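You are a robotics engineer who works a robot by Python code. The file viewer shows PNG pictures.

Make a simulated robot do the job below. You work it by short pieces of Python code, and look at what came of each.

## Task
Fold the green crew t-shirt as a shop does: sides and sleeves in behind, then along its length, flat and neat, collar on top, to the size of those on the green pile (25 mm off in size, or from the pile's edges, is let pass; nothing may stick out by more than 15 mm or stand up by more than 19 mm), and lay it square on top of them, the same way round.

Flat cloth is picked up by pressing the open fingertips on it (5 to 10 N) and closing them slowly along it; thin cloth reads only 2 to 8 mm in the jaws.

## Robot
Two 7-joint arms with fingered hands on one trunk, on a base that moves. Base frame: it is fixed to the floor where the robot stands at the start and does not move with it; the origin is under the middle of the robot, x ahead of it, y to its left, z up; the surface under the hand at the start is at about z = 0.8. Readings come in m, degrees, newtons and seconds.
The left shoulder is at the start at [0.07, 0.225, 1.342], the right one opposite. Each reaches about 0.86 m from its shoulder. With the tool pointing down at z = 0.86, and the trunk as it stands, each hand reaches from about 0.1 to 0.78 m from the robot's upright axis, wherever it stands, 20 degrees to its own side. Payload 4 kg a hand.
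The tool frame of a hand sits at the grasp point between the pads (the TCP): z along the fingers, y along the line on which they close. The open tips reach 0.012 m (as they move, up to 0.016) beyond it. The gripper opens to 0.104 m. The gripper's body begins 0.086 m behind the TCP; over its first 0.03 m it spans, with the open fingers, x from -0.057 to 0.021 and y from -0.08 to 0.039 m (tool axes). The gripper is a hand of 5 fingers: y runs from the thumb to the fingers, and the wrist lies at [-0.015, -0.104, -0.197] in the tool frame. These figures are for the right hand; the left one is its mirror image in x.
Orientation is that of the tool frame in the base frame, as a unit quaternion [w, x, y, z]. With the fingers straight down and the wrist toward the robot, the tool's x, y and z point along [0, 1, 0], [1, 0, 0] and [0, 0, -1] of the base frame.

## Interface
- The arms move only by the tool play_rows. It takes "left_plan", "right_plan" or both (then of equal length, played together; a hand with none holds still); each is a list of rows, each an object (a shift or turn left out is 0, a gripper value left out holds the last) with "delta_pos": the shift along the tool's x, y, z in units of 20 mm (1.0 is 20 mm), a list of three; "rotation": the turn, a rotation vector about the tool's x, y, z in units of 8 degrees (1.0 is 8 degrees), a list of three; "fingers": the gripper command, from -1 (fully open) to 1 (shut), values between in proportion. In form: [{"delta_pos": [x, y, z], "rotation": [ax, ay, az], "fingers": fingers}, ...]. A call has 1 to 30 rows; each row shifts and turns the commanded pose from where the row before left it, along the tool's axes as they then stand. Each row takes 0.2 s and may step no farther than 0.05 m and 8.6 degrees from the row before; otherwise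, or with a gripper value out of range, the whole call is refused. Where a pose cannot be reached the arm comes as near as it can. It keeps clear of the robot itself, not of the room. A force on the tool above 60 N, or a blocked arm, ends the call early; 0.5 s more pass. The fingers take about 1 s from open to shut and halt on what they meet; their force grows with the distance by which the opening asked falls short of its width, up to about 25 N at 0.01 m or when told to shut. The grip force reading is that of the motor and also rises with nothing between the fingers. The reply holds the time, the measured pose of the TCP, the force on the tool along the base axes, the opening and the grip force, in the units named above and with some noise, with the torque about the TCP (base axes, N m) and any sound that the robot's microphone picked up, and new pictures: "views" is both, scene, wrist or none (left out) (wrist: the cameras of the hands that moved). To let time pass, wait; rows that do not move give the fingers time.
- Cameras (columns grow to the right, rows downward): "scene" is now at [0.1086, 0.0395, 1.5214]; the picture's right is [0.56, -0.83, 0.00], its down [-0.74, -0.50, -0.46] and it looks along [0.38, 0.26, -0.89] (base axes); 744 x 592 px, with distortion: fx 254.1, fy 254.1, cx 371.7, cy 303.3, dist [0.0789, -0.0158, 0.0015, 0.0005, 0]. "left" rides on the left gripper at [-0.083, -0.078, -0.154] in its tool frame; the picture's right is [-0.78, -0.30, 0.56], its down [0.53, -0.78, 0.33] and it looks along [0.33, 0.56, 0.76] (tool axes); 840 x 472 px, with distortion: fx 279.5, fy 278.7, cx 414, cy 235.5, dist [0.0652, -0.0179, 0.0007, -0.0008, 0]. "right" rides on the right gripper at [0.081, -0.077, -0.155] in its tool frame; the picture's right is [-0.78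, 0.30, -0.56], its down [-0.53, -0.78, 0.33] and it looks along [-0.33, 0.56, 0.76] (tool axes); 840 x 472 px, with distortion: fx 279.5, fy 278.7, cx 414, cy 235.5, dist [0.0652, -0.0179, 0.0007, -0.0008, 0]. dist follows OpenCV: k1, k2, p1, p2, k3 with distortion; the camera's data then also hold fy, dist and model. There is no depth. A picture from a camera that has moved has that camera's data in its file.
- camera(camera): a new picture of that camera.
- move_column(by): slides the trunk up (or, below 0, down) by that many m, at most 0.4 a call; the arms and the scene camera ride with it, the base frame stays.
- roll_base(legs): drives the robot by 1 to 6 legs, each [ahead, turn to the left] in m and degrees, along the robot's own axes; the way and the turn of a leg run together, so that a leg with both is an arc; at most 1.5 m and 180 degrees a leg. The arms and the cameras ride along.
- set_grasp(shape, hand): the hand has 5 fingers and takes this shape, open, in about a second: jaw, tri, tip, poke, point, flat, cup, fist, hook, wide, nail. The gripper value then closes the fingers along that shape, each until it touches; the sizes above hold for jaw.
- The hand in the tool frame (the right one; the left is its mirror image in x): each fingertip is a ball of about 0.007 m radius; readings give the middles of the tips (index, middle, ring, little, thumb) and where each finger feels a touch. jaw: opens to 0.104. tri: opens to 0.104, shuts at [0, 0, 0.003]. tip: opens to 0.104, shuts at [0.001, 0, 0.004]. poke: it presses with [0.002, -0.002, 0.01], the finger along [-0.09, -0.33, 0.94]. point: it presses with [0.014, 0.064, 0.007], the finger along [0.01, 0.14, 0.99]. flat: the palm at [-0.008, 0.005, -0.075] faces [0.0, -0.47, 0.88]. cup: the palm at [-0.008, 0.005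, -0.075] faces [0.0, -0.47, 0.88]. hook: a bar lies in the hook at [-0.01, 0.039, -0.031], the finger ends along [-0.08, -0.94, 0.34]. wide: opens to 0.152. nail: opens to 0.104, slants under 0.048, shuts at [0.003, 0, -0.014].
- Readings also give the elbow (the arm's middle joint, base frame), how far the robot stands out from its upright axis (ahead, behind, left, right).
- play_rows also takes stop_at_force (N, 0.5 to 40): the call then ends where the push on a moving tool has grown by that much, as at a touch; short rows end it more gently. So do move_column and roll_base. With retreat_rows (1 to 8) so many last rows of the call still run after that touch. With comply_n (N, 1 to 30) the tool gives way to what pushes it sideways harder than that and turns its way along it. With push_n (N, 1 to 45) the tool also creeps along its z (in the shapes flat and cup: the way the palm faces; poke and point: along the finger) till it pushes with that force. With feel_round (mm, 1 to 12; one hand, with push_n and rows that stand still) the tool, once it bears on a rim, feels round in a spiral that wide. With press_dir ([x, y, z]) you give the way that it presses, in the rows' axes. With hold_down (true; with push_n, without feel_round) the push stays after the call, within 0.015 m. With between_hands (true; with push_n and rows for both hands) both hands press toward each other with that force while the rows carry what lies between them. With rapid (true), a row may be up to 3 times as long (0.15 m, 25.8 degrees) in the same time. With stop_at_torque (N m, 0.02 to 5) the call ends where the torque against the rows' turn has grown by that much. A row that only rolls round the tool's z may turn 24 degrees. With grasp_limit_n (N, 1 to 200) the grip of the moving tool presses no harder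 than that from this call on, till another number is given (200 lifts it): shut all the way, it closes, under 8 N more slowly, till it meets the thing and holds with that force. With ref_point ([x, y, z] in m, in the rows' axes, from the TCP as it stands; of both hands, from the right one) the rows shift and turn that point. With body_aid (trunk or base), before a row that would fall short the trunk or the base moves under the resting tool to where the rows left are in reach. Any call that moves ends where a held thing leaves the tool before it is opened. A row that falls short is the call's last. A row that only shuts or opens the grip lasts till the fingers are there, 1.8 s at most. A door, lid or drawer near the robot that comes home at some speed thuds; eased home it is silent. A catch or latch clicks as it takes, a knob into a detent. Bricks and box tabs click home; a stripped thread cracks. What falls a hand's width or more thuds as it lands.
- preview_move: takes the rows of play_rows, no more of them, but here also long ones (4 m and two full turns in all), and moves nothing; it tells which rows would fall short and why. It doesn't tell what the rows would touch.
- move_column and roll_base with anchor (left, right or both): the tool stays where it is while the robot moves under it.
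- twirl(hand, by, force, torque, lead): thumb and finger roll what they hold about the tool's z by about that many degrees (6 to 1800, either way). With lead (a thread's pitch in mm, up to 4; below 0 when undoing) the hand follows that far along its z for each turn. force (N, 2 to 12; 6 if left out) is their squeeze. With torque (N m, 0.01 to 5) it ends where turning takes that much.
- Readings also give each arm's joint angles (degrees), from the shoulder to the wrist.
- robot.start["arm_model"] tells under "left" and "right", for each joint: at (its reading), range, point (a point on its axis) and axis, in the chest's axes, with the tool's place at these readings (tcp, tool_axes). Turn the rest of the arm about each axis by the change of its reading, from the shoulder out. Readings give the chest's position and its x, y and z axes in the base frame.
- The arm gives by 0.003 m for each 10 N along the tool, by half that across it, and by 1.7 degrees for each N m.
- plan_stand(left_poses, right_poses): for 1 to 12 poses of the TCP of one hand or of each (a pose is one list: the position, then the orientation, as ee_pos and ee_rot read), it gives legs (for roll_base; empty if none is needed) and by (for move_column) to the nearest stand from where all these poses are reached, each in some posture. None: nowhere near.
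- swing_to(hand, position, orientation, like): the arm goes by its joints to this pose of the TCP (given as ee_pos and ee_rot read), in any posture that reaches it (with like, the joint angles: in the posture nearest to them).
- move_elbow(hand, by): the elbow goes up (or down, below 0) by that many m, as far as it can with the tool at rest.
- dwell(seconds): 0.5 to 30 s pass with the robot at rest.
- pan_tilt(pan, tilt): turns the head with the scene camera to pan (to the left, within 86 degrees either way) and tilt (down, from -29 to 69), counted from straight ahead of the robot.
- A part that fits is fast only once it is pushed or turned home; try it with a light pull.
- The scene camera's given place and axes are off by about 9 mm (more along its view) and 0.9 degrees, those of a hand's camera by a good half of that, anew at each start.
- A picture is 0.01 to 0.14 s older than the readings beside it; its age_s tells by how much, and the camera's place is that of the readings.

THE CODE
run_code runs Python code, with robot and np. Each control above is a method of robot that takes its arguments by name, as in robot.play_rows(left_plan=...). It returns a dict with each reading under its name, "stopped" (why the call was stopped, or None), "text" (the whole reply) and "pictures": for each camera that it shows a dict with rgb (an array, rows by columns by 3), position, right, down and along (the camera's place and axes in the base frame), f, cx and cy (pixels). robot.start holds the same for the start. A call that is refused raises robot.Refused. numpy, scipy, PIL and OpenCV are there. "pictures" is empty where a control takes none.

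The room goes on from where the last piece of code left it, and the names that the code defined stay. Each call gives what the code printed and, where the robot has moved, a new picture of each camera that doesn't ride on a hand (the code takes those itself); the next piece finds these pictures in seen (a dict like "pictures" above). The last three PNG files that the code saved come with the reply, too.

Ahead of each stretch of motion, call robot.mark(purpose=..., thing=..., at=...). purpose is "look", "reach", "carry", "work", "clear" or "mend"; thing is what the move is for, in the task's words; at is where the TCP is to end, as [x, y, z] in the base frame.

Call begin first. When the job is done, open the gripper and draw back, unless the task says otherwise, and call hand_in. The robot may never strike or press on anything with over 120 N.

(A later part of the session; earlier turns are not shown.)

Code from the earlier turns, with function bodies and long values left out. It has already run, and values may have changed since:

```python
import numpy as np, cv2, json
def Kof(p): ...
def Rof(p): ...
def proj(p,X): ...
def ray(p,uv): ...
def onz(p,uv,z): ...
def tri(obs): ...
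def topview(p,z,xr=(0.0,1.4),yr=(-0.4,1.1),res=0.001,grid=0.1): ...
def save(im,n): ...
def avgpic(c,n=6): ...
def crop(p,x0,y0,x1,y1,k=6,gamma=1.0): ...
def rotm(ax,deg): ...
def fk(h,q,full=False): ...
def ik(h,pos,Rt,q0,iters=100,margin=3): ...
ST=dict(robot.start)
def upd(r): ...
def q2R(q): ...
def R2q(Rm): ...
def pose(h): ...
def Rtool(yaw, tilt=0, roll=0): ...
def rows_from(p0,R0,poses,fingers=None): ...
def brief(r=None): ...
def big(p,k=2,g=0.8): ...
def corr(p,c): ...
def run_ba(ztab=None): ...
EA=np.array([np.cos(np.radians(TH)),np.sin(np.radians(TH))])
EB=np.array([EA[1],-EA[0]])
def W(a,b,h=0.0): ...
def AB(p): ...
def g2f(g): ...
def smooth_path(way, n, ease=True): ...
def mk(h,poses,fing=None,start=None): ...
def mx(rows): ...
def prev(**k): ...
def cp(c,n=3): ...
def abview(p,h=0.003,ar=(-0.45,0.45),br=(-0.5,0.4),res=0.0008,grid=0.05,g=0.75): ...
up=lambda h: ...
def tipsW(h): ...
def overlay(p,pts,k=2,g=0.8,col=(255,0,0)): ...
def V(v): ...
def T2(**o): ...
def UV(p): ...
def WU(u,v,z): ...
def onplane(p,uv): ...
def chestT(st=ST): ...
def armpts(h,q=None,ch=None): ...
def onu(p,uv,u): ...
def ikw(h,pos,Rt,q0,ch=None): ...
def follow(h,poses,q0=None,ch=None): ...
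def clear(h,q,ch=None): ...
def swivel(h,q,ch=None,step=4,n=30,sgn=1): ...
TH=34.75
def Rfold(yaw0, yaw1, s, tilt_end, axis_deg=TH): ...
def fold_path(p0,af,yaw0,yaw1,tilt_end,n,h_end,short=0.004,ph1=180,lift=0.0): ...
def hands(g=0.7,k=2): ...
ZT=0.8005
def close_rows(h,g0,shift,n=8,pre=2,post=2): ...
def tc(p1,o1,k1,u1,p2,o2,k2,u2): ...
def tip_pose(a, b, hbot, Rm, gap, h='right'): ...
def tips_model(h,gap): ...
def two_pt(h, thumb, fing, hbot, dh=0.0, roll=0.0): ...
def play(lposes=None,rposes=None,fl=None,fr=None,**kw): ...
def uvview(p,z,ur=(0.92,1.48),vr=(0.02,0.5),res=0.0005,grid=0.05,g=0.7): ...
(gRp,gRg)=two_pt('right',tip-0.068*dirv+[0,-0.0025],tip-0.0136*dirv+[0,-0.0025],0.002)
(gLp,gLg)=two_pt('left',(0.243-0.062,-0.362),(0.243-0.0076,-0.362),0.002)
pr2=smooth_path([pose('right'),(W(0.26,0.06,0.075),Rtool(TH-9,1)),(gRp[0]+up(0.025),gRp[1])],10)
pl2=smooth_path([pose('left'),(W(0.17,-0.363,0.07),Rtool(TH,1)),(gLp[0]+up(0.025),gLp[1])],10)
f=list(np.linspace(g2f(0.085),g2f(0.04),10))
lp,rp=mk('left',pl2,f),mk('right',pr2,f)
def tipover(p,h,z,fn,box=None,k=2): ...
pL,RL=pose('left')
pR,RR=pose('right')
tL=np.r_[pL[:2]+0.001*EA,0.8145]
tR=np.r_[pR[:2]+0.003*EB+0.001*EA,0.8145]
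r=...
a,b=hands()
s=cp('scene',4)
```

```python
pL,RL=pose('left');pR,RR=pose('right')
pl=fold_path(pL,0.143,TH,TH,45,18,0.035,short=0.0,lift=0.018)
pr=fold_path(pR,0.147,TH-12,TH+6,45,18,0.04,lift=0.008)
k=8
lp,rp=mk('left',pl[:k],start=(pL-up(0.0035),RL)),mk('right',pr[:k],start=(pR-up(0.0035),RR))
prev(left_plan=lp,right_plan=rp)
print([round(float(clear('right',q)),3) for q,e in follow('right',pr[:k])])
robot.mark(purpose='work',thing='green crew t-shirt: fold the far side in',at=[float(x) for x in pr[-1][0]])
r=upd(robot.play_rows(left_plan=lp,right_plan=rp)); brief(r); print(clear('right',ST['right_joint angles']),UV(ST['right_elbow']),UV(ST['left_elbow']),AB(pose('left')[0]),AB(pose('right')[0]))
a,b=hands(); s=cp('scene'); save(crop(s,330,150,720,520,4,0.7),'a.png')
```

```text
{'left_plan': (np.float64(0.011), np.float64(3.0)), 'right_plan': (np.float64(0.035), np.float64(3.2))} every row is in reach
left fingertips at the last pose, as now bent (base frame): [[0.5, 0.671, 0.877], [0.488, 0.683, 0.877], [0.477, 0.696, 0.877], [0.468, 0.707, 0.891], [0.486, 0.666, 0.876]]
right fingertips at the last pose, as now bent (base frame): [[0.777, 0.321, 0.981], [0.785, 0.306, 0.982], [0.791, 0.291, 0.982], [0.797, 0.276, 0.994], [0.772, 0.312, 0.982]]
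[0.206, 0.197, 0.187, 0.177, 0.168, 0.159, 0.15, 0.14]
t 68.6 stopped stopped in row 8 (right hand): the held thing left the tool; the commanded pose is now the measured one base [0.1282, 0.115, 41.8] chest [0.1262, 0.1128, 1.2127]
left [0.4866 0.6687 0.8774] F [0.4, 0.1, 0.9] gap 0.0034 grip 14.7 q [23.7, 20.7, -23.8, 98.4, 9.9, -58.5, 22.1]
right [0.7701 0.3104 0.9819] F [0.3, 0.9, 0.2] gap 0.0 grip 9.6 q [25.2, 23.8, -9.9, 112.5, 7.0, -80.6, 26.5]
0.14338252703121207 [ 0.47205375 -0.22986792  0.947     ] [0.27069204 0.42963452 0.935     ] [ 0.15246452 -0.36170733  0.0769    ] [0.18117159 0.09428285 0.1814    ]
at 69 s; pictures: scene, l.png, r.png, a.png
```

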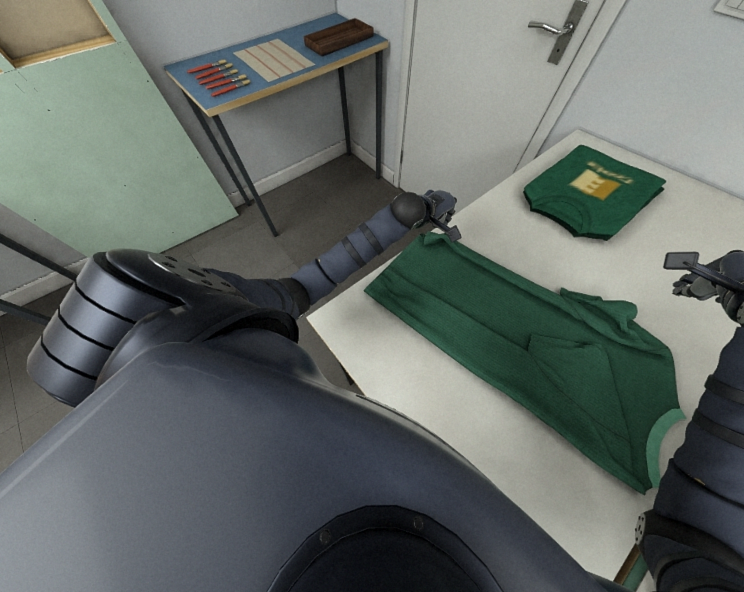

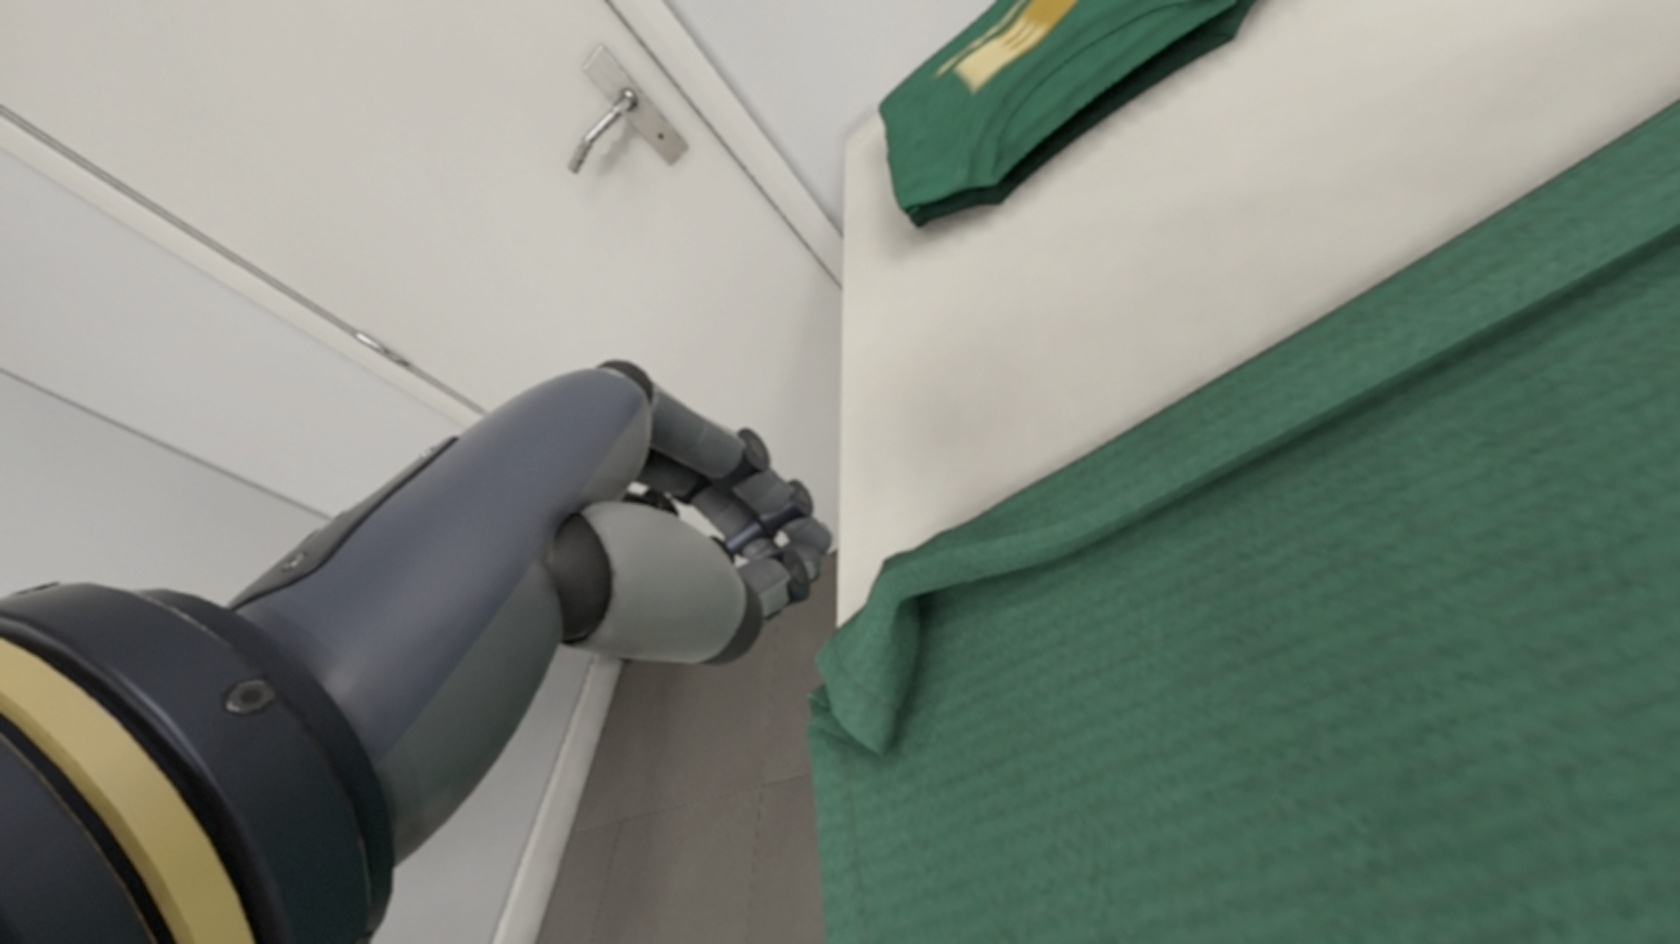

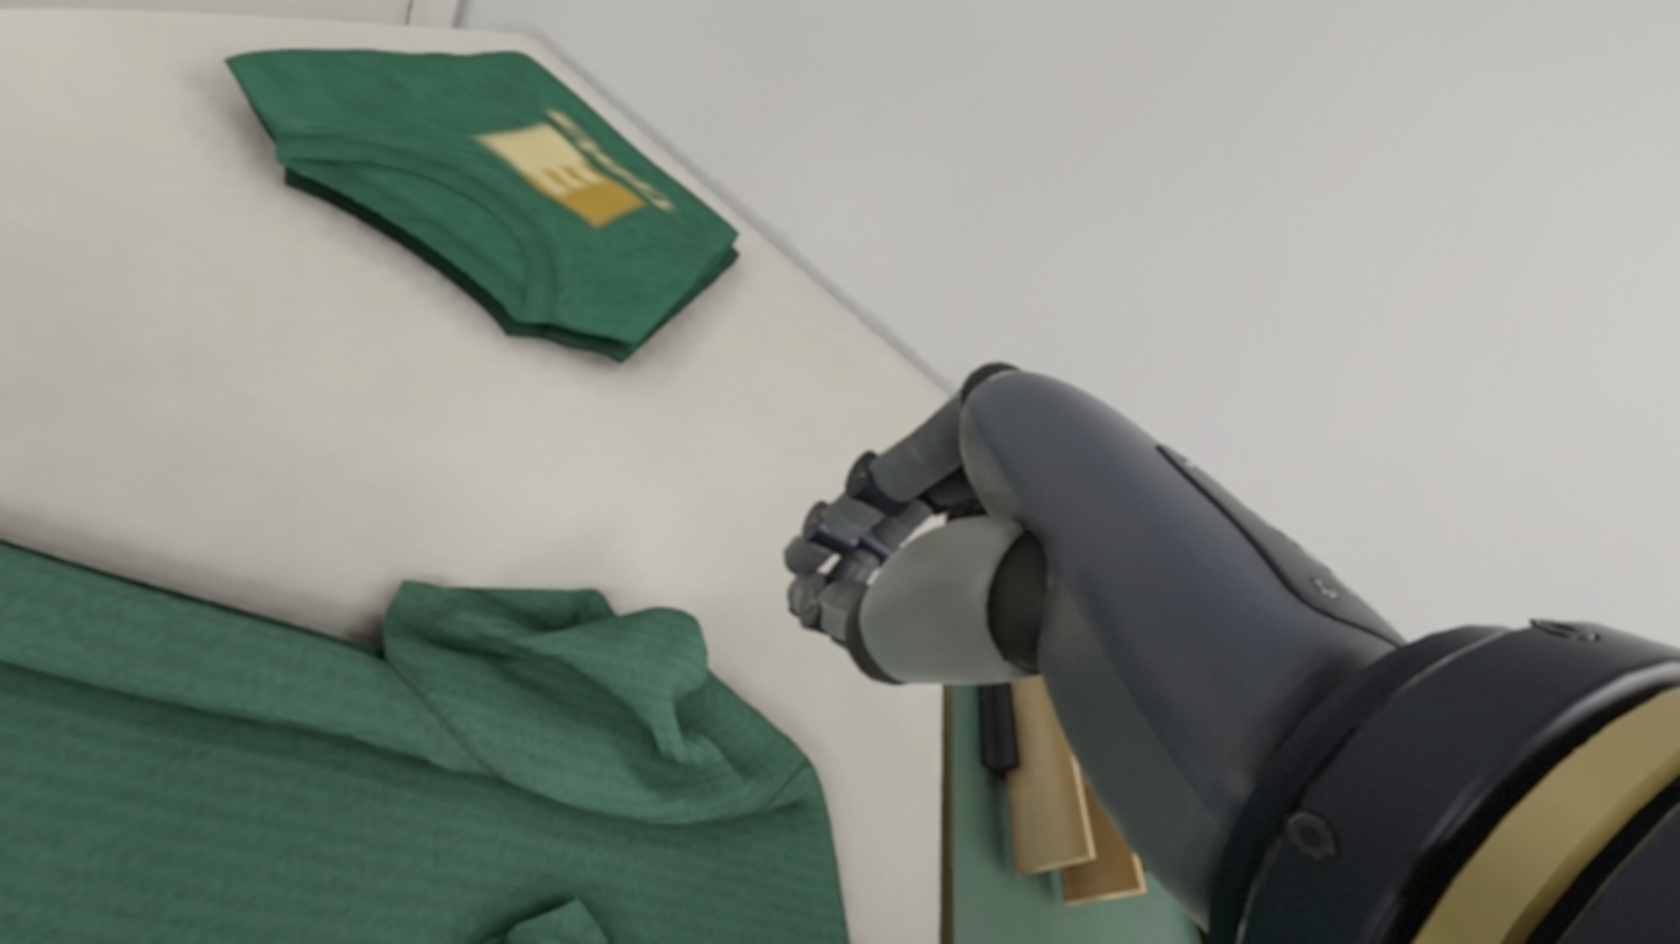

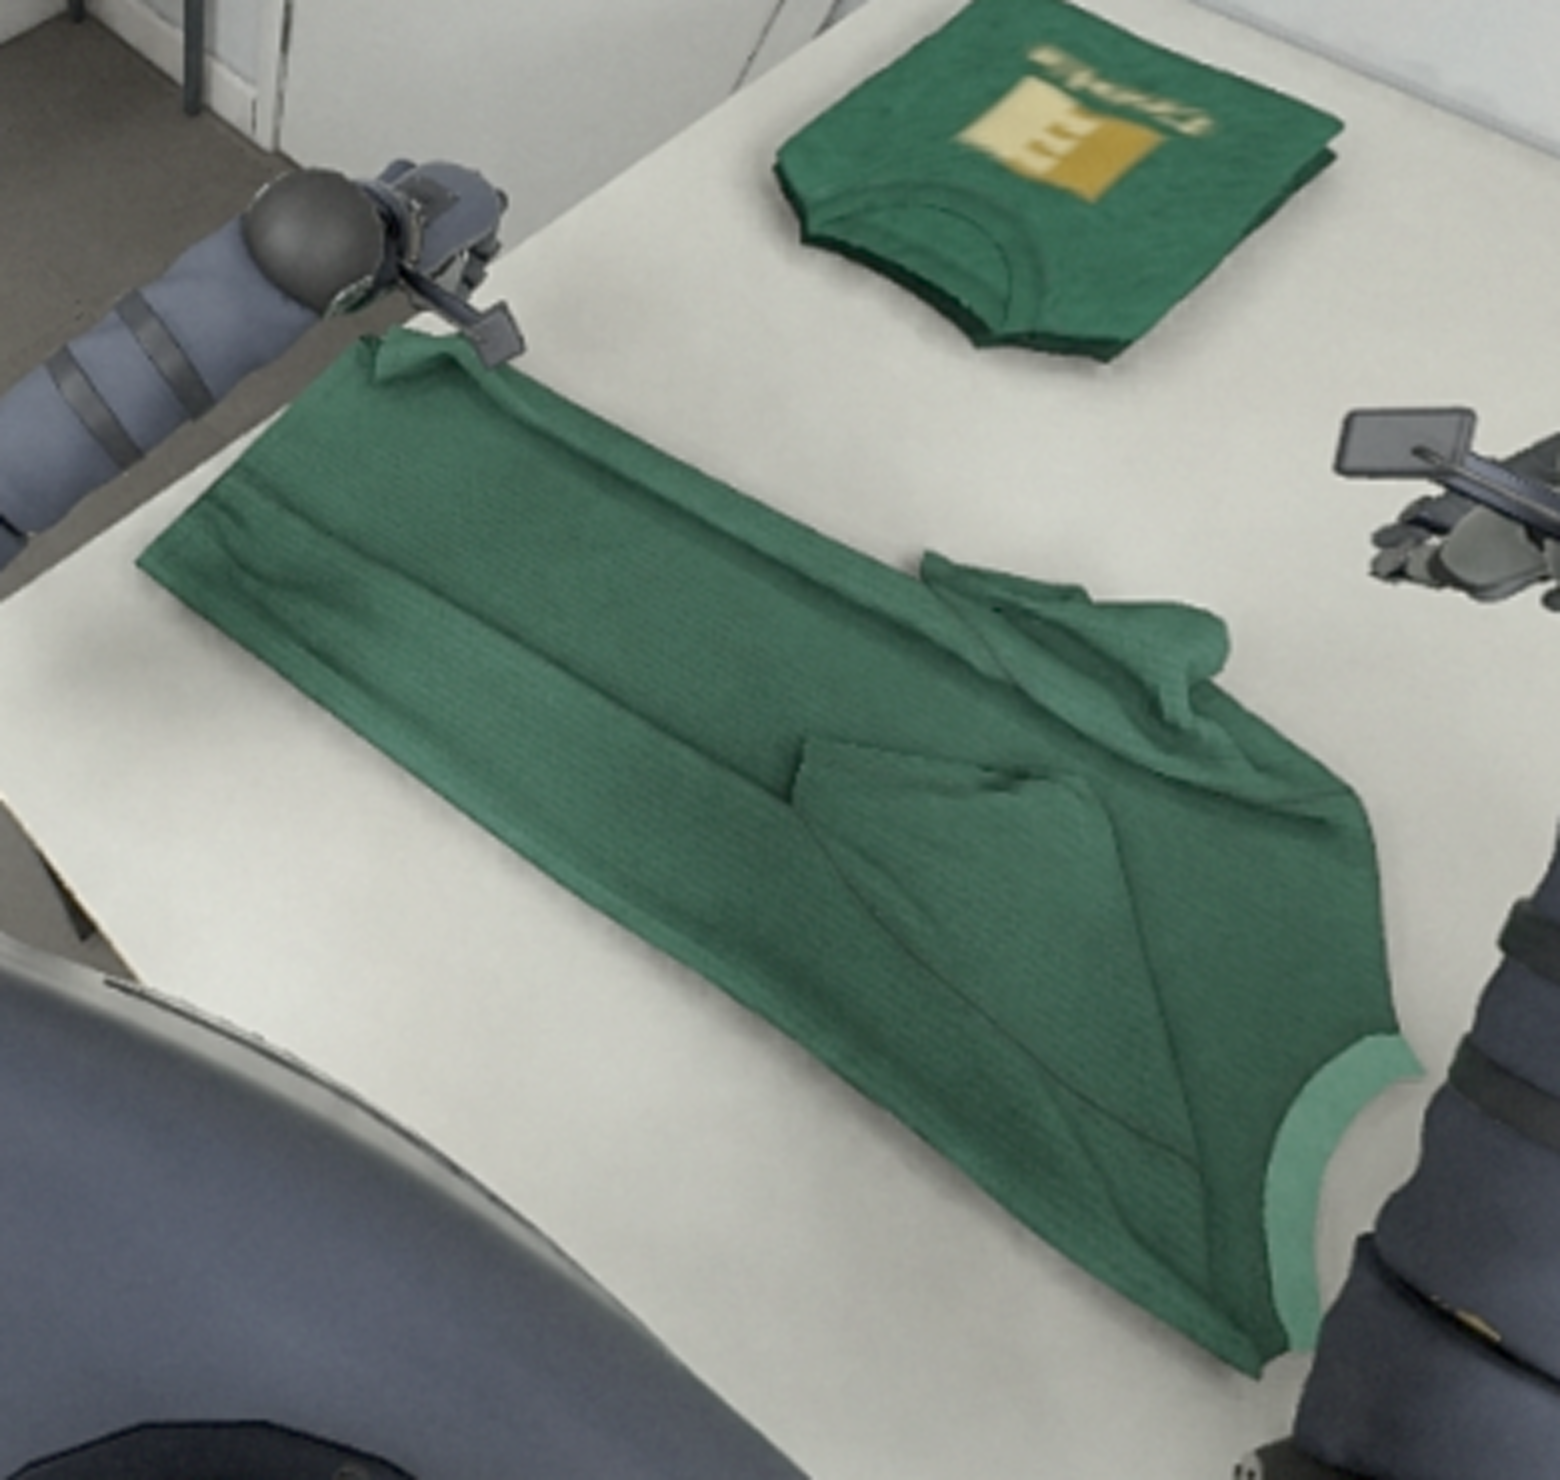

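```python
s=cp('scene',10); b=cp('right',6); a=cp('left',6)
save(crop(s,550,275,690,375,10,0.6),'a.png'); save(crop(b,170,270,430,430,6,0.6),'r.png')
save(np.hstack([crop(a,390,250,530,400,6,0.6),crop(s,405,215,480,275,15,0.6)]),'l.png')
```

```text
at 69 s; pictures: a.png, r.png, l.png
```

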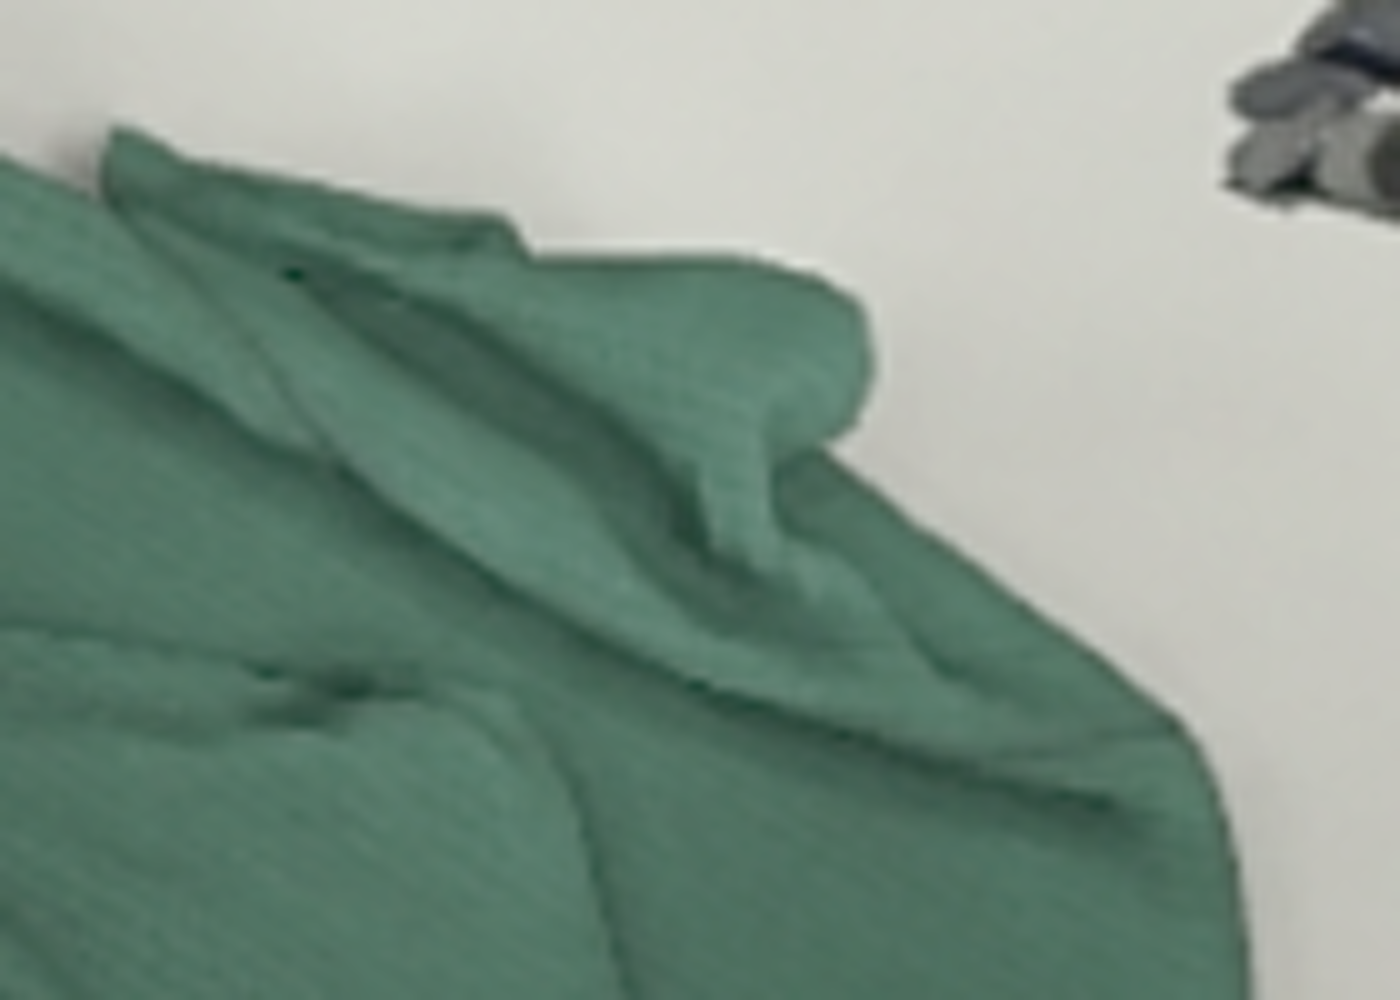

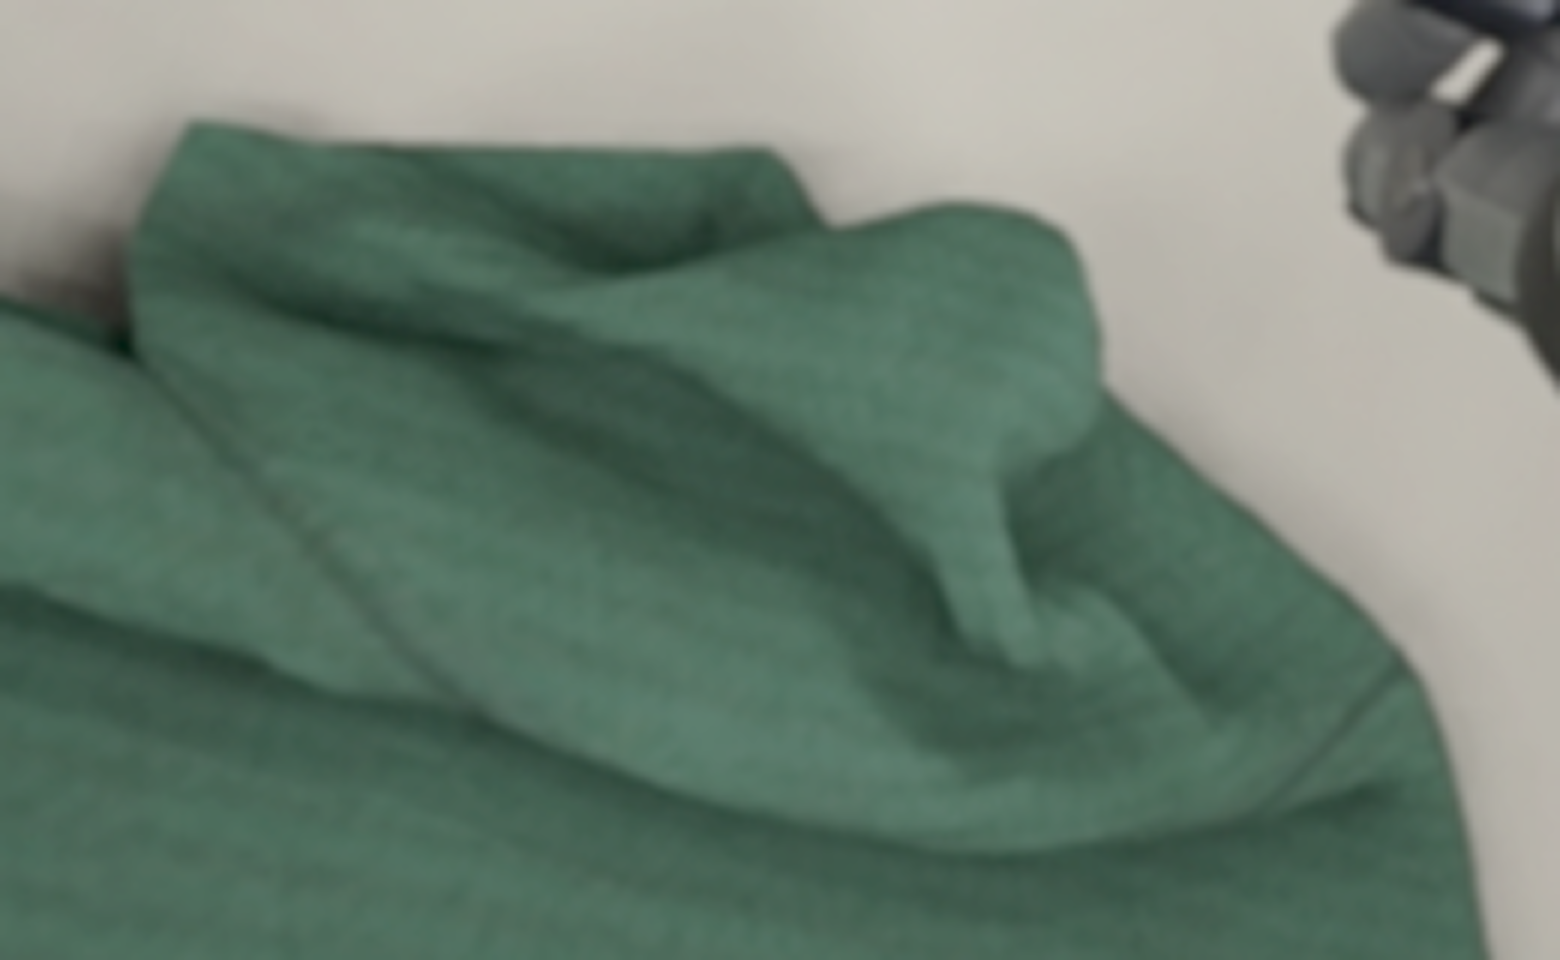

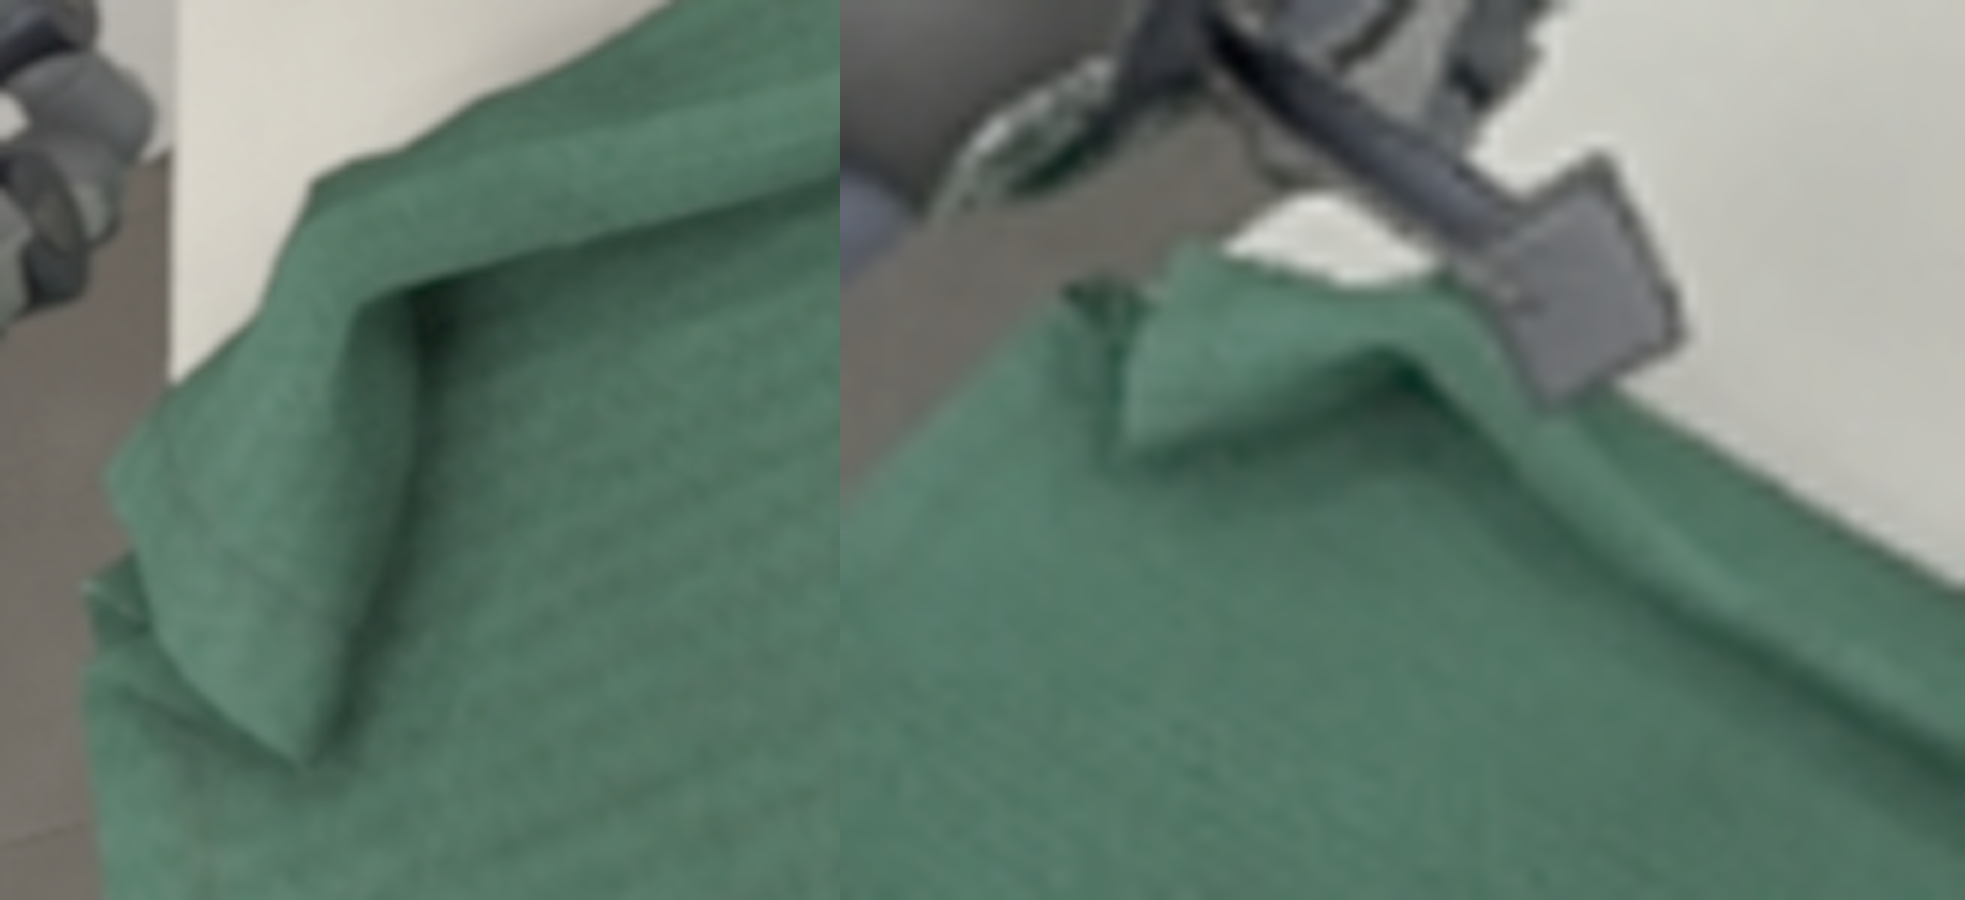

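```python
for nm,us,ur in(('low',(120,127),(195,122)),('hemkink',(505,215),(770,150)),('bumptop',(790,270),(1010,205)),('nose',(760,565),(1025,660)),('neck',(770,440),(1000,475)),('shoulder',(1175,725),(1400,660)),('edgejoin',(822,445),(1105,385)),('pit',(110,205),(135,355)),('seamcross',(335,460),(470,705)),('ridge2',(830,555),(1100,595))):
    print(nm,*tc(s,(550,275),10,us,b,(170,270),6,ur))
print()
for nm,us,ul in(('corner',(1190-840,245),(105,475)),('beak',(1130-840,455),(305,765)),('kink',(1440-840,272),(318,183)),('inner',(1400-840,350),(365,305)),('hem2',(1065-840,290),(85,590))):
    print(nm,*tc(s,(405,215),15,us,a,(390,250),6,ul))
save(abview(s,0.006),'a.png')
```

```text
low [ 0.2299 -0.0221  0.0049] [[0.0, 0.1], [-0.2, -0.4]]
hemkink [0.2624 0.0581 0.0054] [[0.2, 0.2], [-0.4, -0.4]]
bumptop [0.2425 0.0934 0.0481] [[-0.1, -0.1], [0.2, 0.1]]
nose [0.1809 0.1232 0.0281] [[0.6, 0.2], [-1.0, -0.3]]
neck [0.2    0.1068 0.0427] [[-0.1, -0.0], [0.2, 0.1]]
shoulder [0.204  0.2014 0.0204] [[0.6, 0.1], [-0.7, 0.0]]
edgejoin [0.2402 0.1332 0.0088] [[0.9, 0.3], [-1.3, -0.4]]
pit [ 0.1935 -0.0129  0.0141] [[1.0, 1.7], [-3.4, -4.8]]
seamcross [0.1604 0.0508 0.0143] [[0.3, 0.2], [-0.7, -0.5]]
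ridge2 [0.1947 0.1342 0.0265] [[0.7, 0.2], [-1.1, -0.3]]

corner [ 0.1597 -0.399   0.0204] [[-0.2, 0.5], [-1.2, -1.3]]
beak [ 0.1141 -0.3786  0.0138] [[0.1, 0.4], [-1.6, -0.7]]
kink [ 0.1999 -0.3622  0.0058] [[-0.1, 0.2], [-0.4, -0.7]]
inner [ 0.1532 -0.3472  0.0325] [[-0.0, 0.3], [-1.1, -0.8]]
hem2 [ 0.1639 -0.4264 -0.0109] [[0.1, -0.3], [0.7, 0.7]]
at 69 s; pictures: a.png
```

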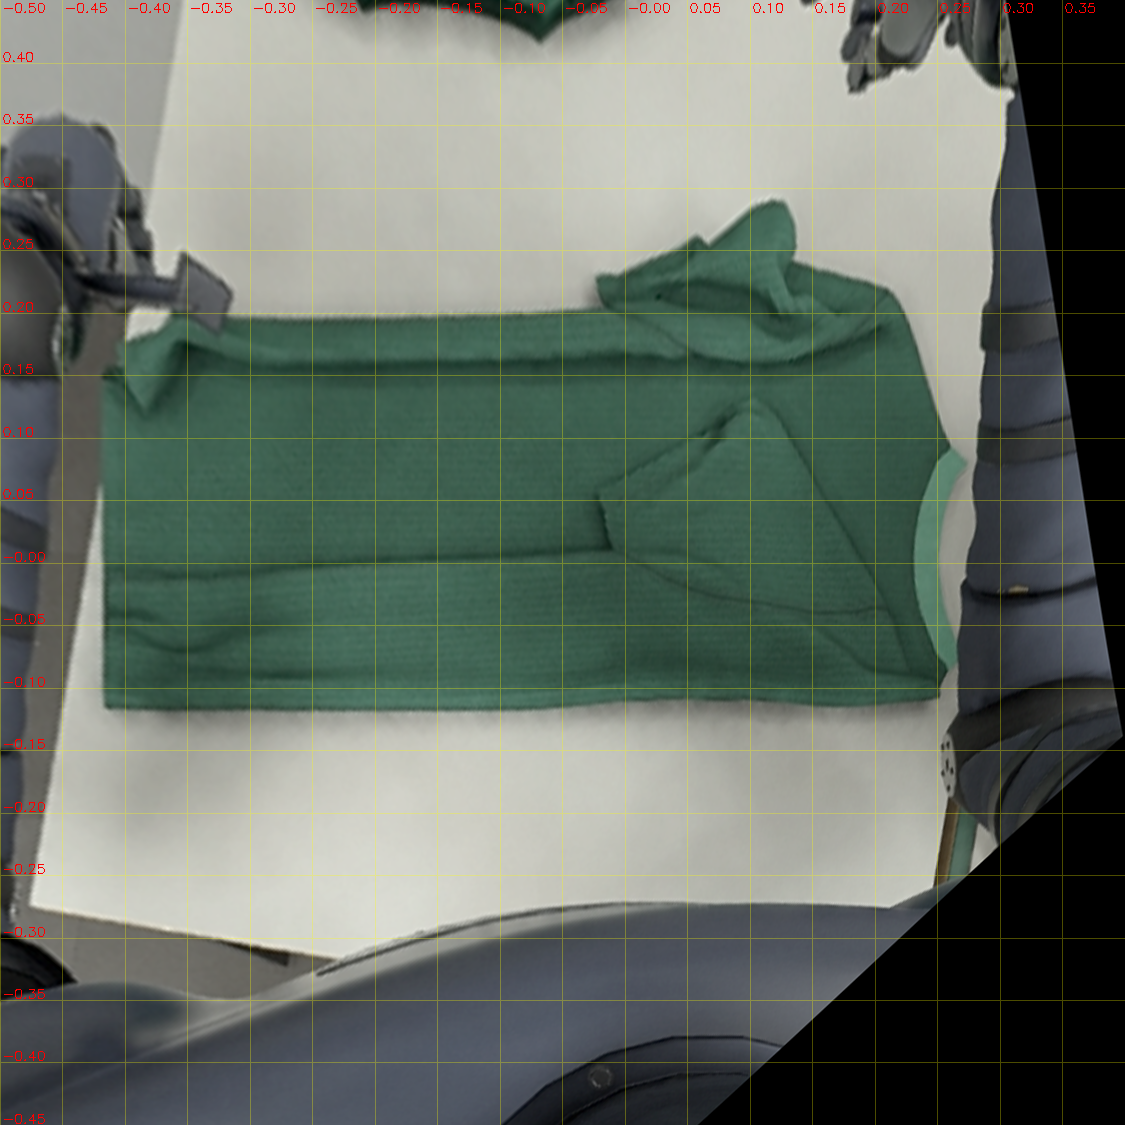

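```python
gR=(W(0.240,0.097,0.025),Rtool(TH+60,2)); gL=(W(0.166,-0.346,0.021),Rtool(TH,2))
pr2=smooth_path([pose('right'),(gR[0]+up(0.075),Rtool(TH+48,5)),(gR[0]+up(0.035),gR[1])],10)
pl2=smooth_path([pose('left'),(gL[0]+up(0.05),Rtool(TH,5)),(gL[0]+up(0.03),gL[1])],10)
fr=[g2f(x) for x in(0.02,0.04,0.06,0.075)]+[None]*6; fl=[g2f(x) for x in(0.02,0.04,0.055,0.066)]+[None]*6
lp,rp=mk('left',pl2,fl),mk('right',pr2,fr); prev(left_plan=lp,right_plan=rp)
print([round(float(clear('right',q)),3) for q,e in follow('right',pr2+[gR])])
robot.mark(purpose='mend',thing='green crew t-shirt: grip the slipped far sleeve and hem corner again',at=[float(x) for x in gR[0]])
r=upd(robot.play_rows(left_plan=lp,right_plan=rp)); brief(r); print(clear('right',ST['right_joint angles']))
a,b=cp('left'),cp('right')
tipover(a,'left',ZT+0.018,'l.png',(280,120,580,420),4);tipover(b,'right',ZT+0.02,'r.png',(240,150,540,450),4)
```

```text
{'left_plan': (np.float64(0.009), np.float64(2.2)), 'right_plan': (np.float64(0.019), np.float64(8.2))} every row is in reach
left fingertips at the last pose, as now bent (base frame): [[0.518, 0.663, 0.848], [0.504, 0.675, 0.849], [0.494, 0.689, 0.85], [0.487, 0.702, 0.863], [0.509, 0.664, 0.852]]
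right fingertips at the last pose, as now bent (base frame): [[0.814, 0.348, 0.855], [0.831, 0.348, 0.856], [0.848, 0.348, 0.86], [0.863, 0.351, 0.872], [0.821, 0.338, 0.857]]
[0.138, 0.131, 0.122, 0.115, 0.11, 0.109, 0.11, 0.115, 0.122, 0.129, 0.138]
t 71.2 stopped None base [0.1282, 0.115, 41.8] chest [0.1266, 0.1132, 1.2127]
left [0.5074 0.6637 0.851 ] F [0.4, 0.2, 0.1] gap 0.0653 grip 0.1 q [34.9, 15.4, -26.8, 83.9, 16.6, -71.9, 18.2]
right [0.8206 0.3422 0.8603] F [0.6, 2.2, -1.5] gap 0.0758 grip 0.0 q [48.7, 26.9, -19.7, 53.0, 64.7, -75.0, -57.2]
0.13117025824862838
at 71 s; pictures: scene, l.png, r.png
```

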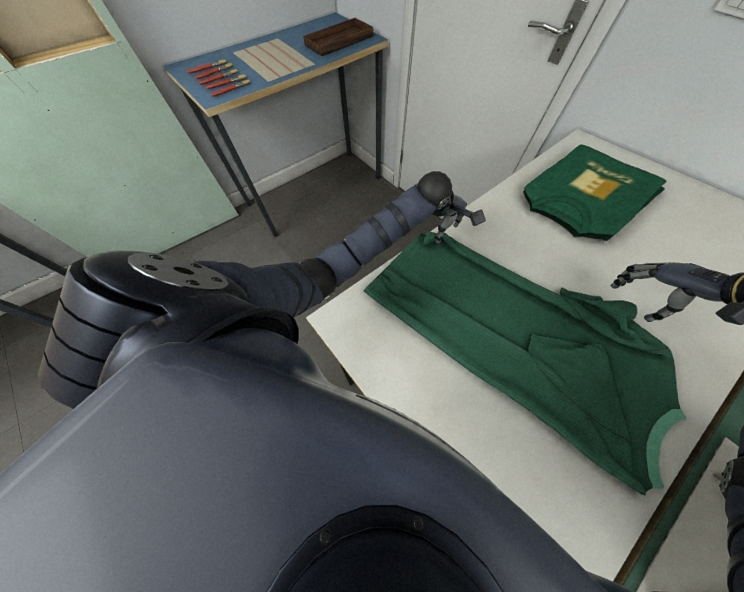

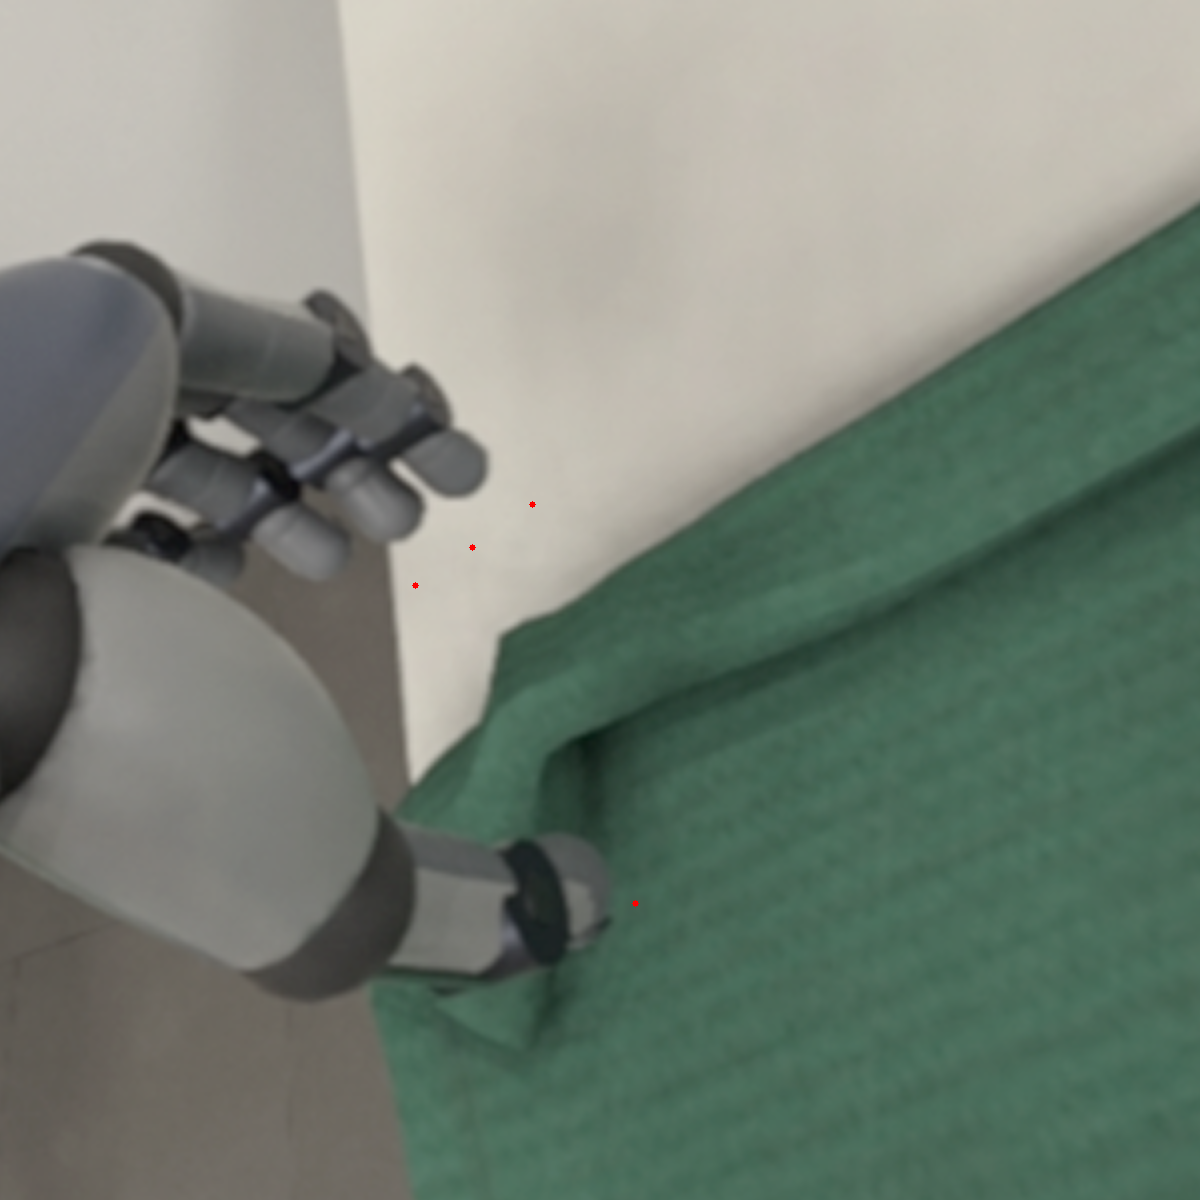

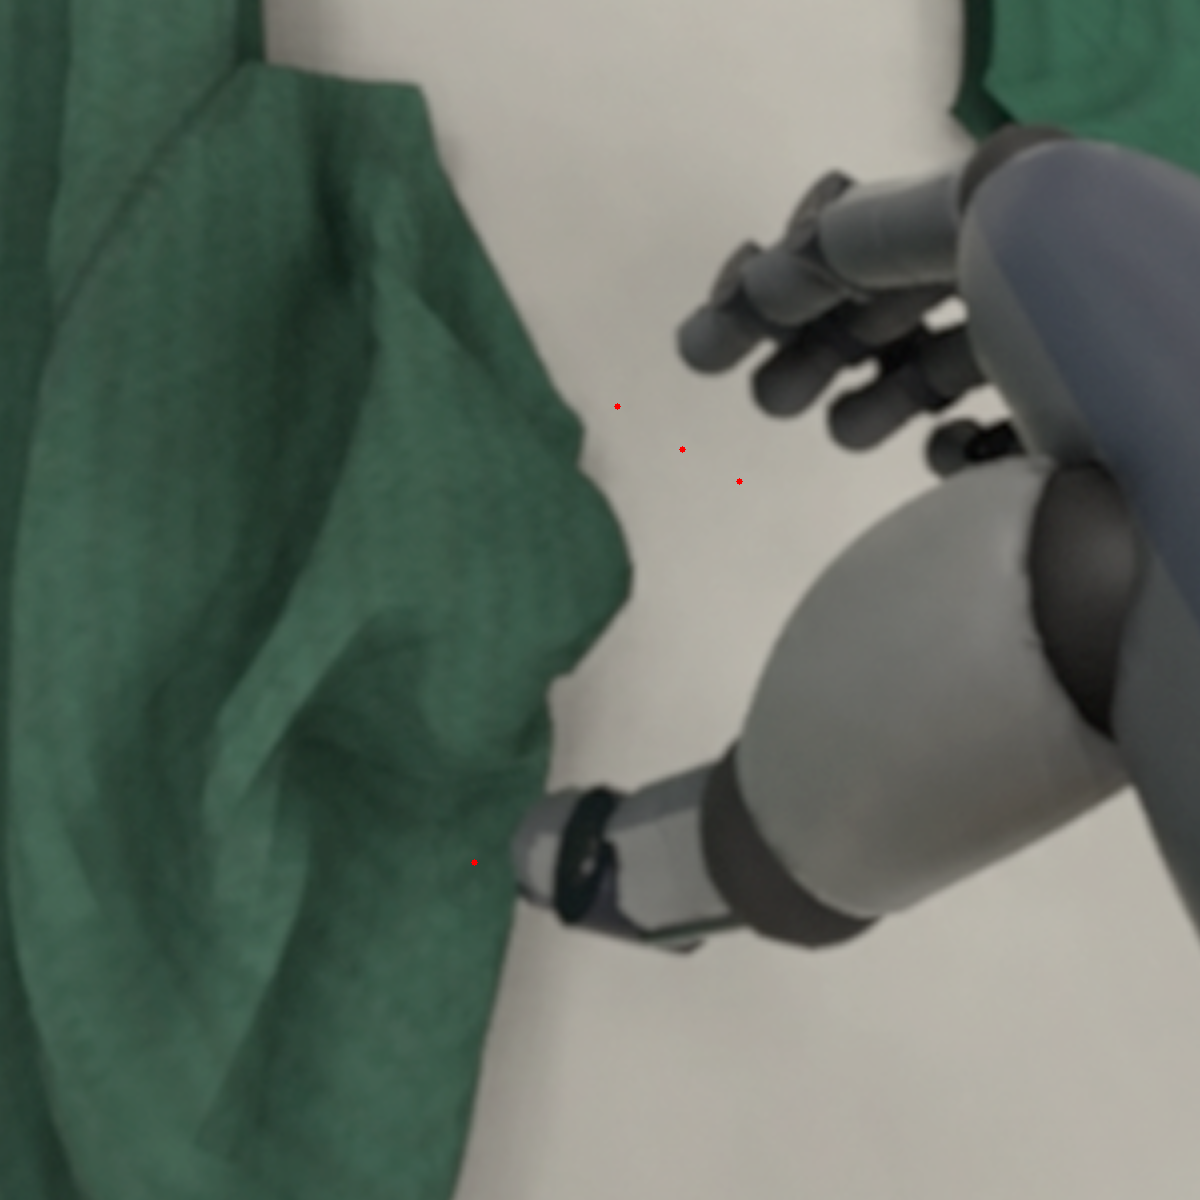

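```python
gR=(W(0.233,0.096,0.026),Rtool(TH+60,-3)); gL=(W(0.166,-0.346,0.021),Rtool(TH,1))
pr2=smooth_path([pose('right'),gR],4)+[gR]*8; pl2=smooth_path([pose('left'),gL],4)+[gL]*8
fr=[None]*4+[g2f(x) for x in(0.06,0.045,0.03,0.018,0.008,0,0,0)]; fl=[None]*4+[g2f(x) for x in(0.054,0.042,0.03,0.018,0.008,0,0,0)]
r=play(pl2,pr2,fl,fr,grasp_limit_n=200); brief(r)
print(r['left_fingertips'],r['right_fingertips'],[ (k,v) for k,v in r.items() if 'touch' in k])
a,b=cp('left'),cp('right'); save(crop(a,300,150,600,400,4,0.6),'l.png'); save(crop(b,220,170,520,450,4,0.6),'r.png')
s=cp('scene',4); save(crop(s,330,150,720,520,4,0.7),'a.png')
```

```text
t 75.9 stopped None base [0.1282, 0.115, 41.8] chest [0.1268, 0.1132, 1.2126]
left [0.5065 0.6639 0.8211] F [1.6, -1.4, 0.5] gap 0.0 grip 12.7 q [33.9, 14.8, -27.4, 80.1, 15.9, -68.6, 17.7]
right [0.8139 0.3388 0.8256] F [0.9, 2.2, -2.4] gap 0.0064 grip 25.1 q [48.3, 25.4, -22.3, 49.9, 61.6, -73.6, -57.2]
[[-0.0061, 0.0072, 0.0048], [0.012, 0.0045, 0.006], [0.0287, -0.0002, 0.0001], [0.0428, 0.0018, -0.0124], [0.0009, -0.009, 0.0042]] [[0.0078, 0.0114, 0.0045], [-0.0115, 0.0071, 0.0014], [-0.0278, 0.0065, 0.0005], [-0.0427, 0.0076, -0.012], [0.0024, -0.003, -0.0008]] []
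at 77 s; pictures: scene, l.png, r.png, a.png
```

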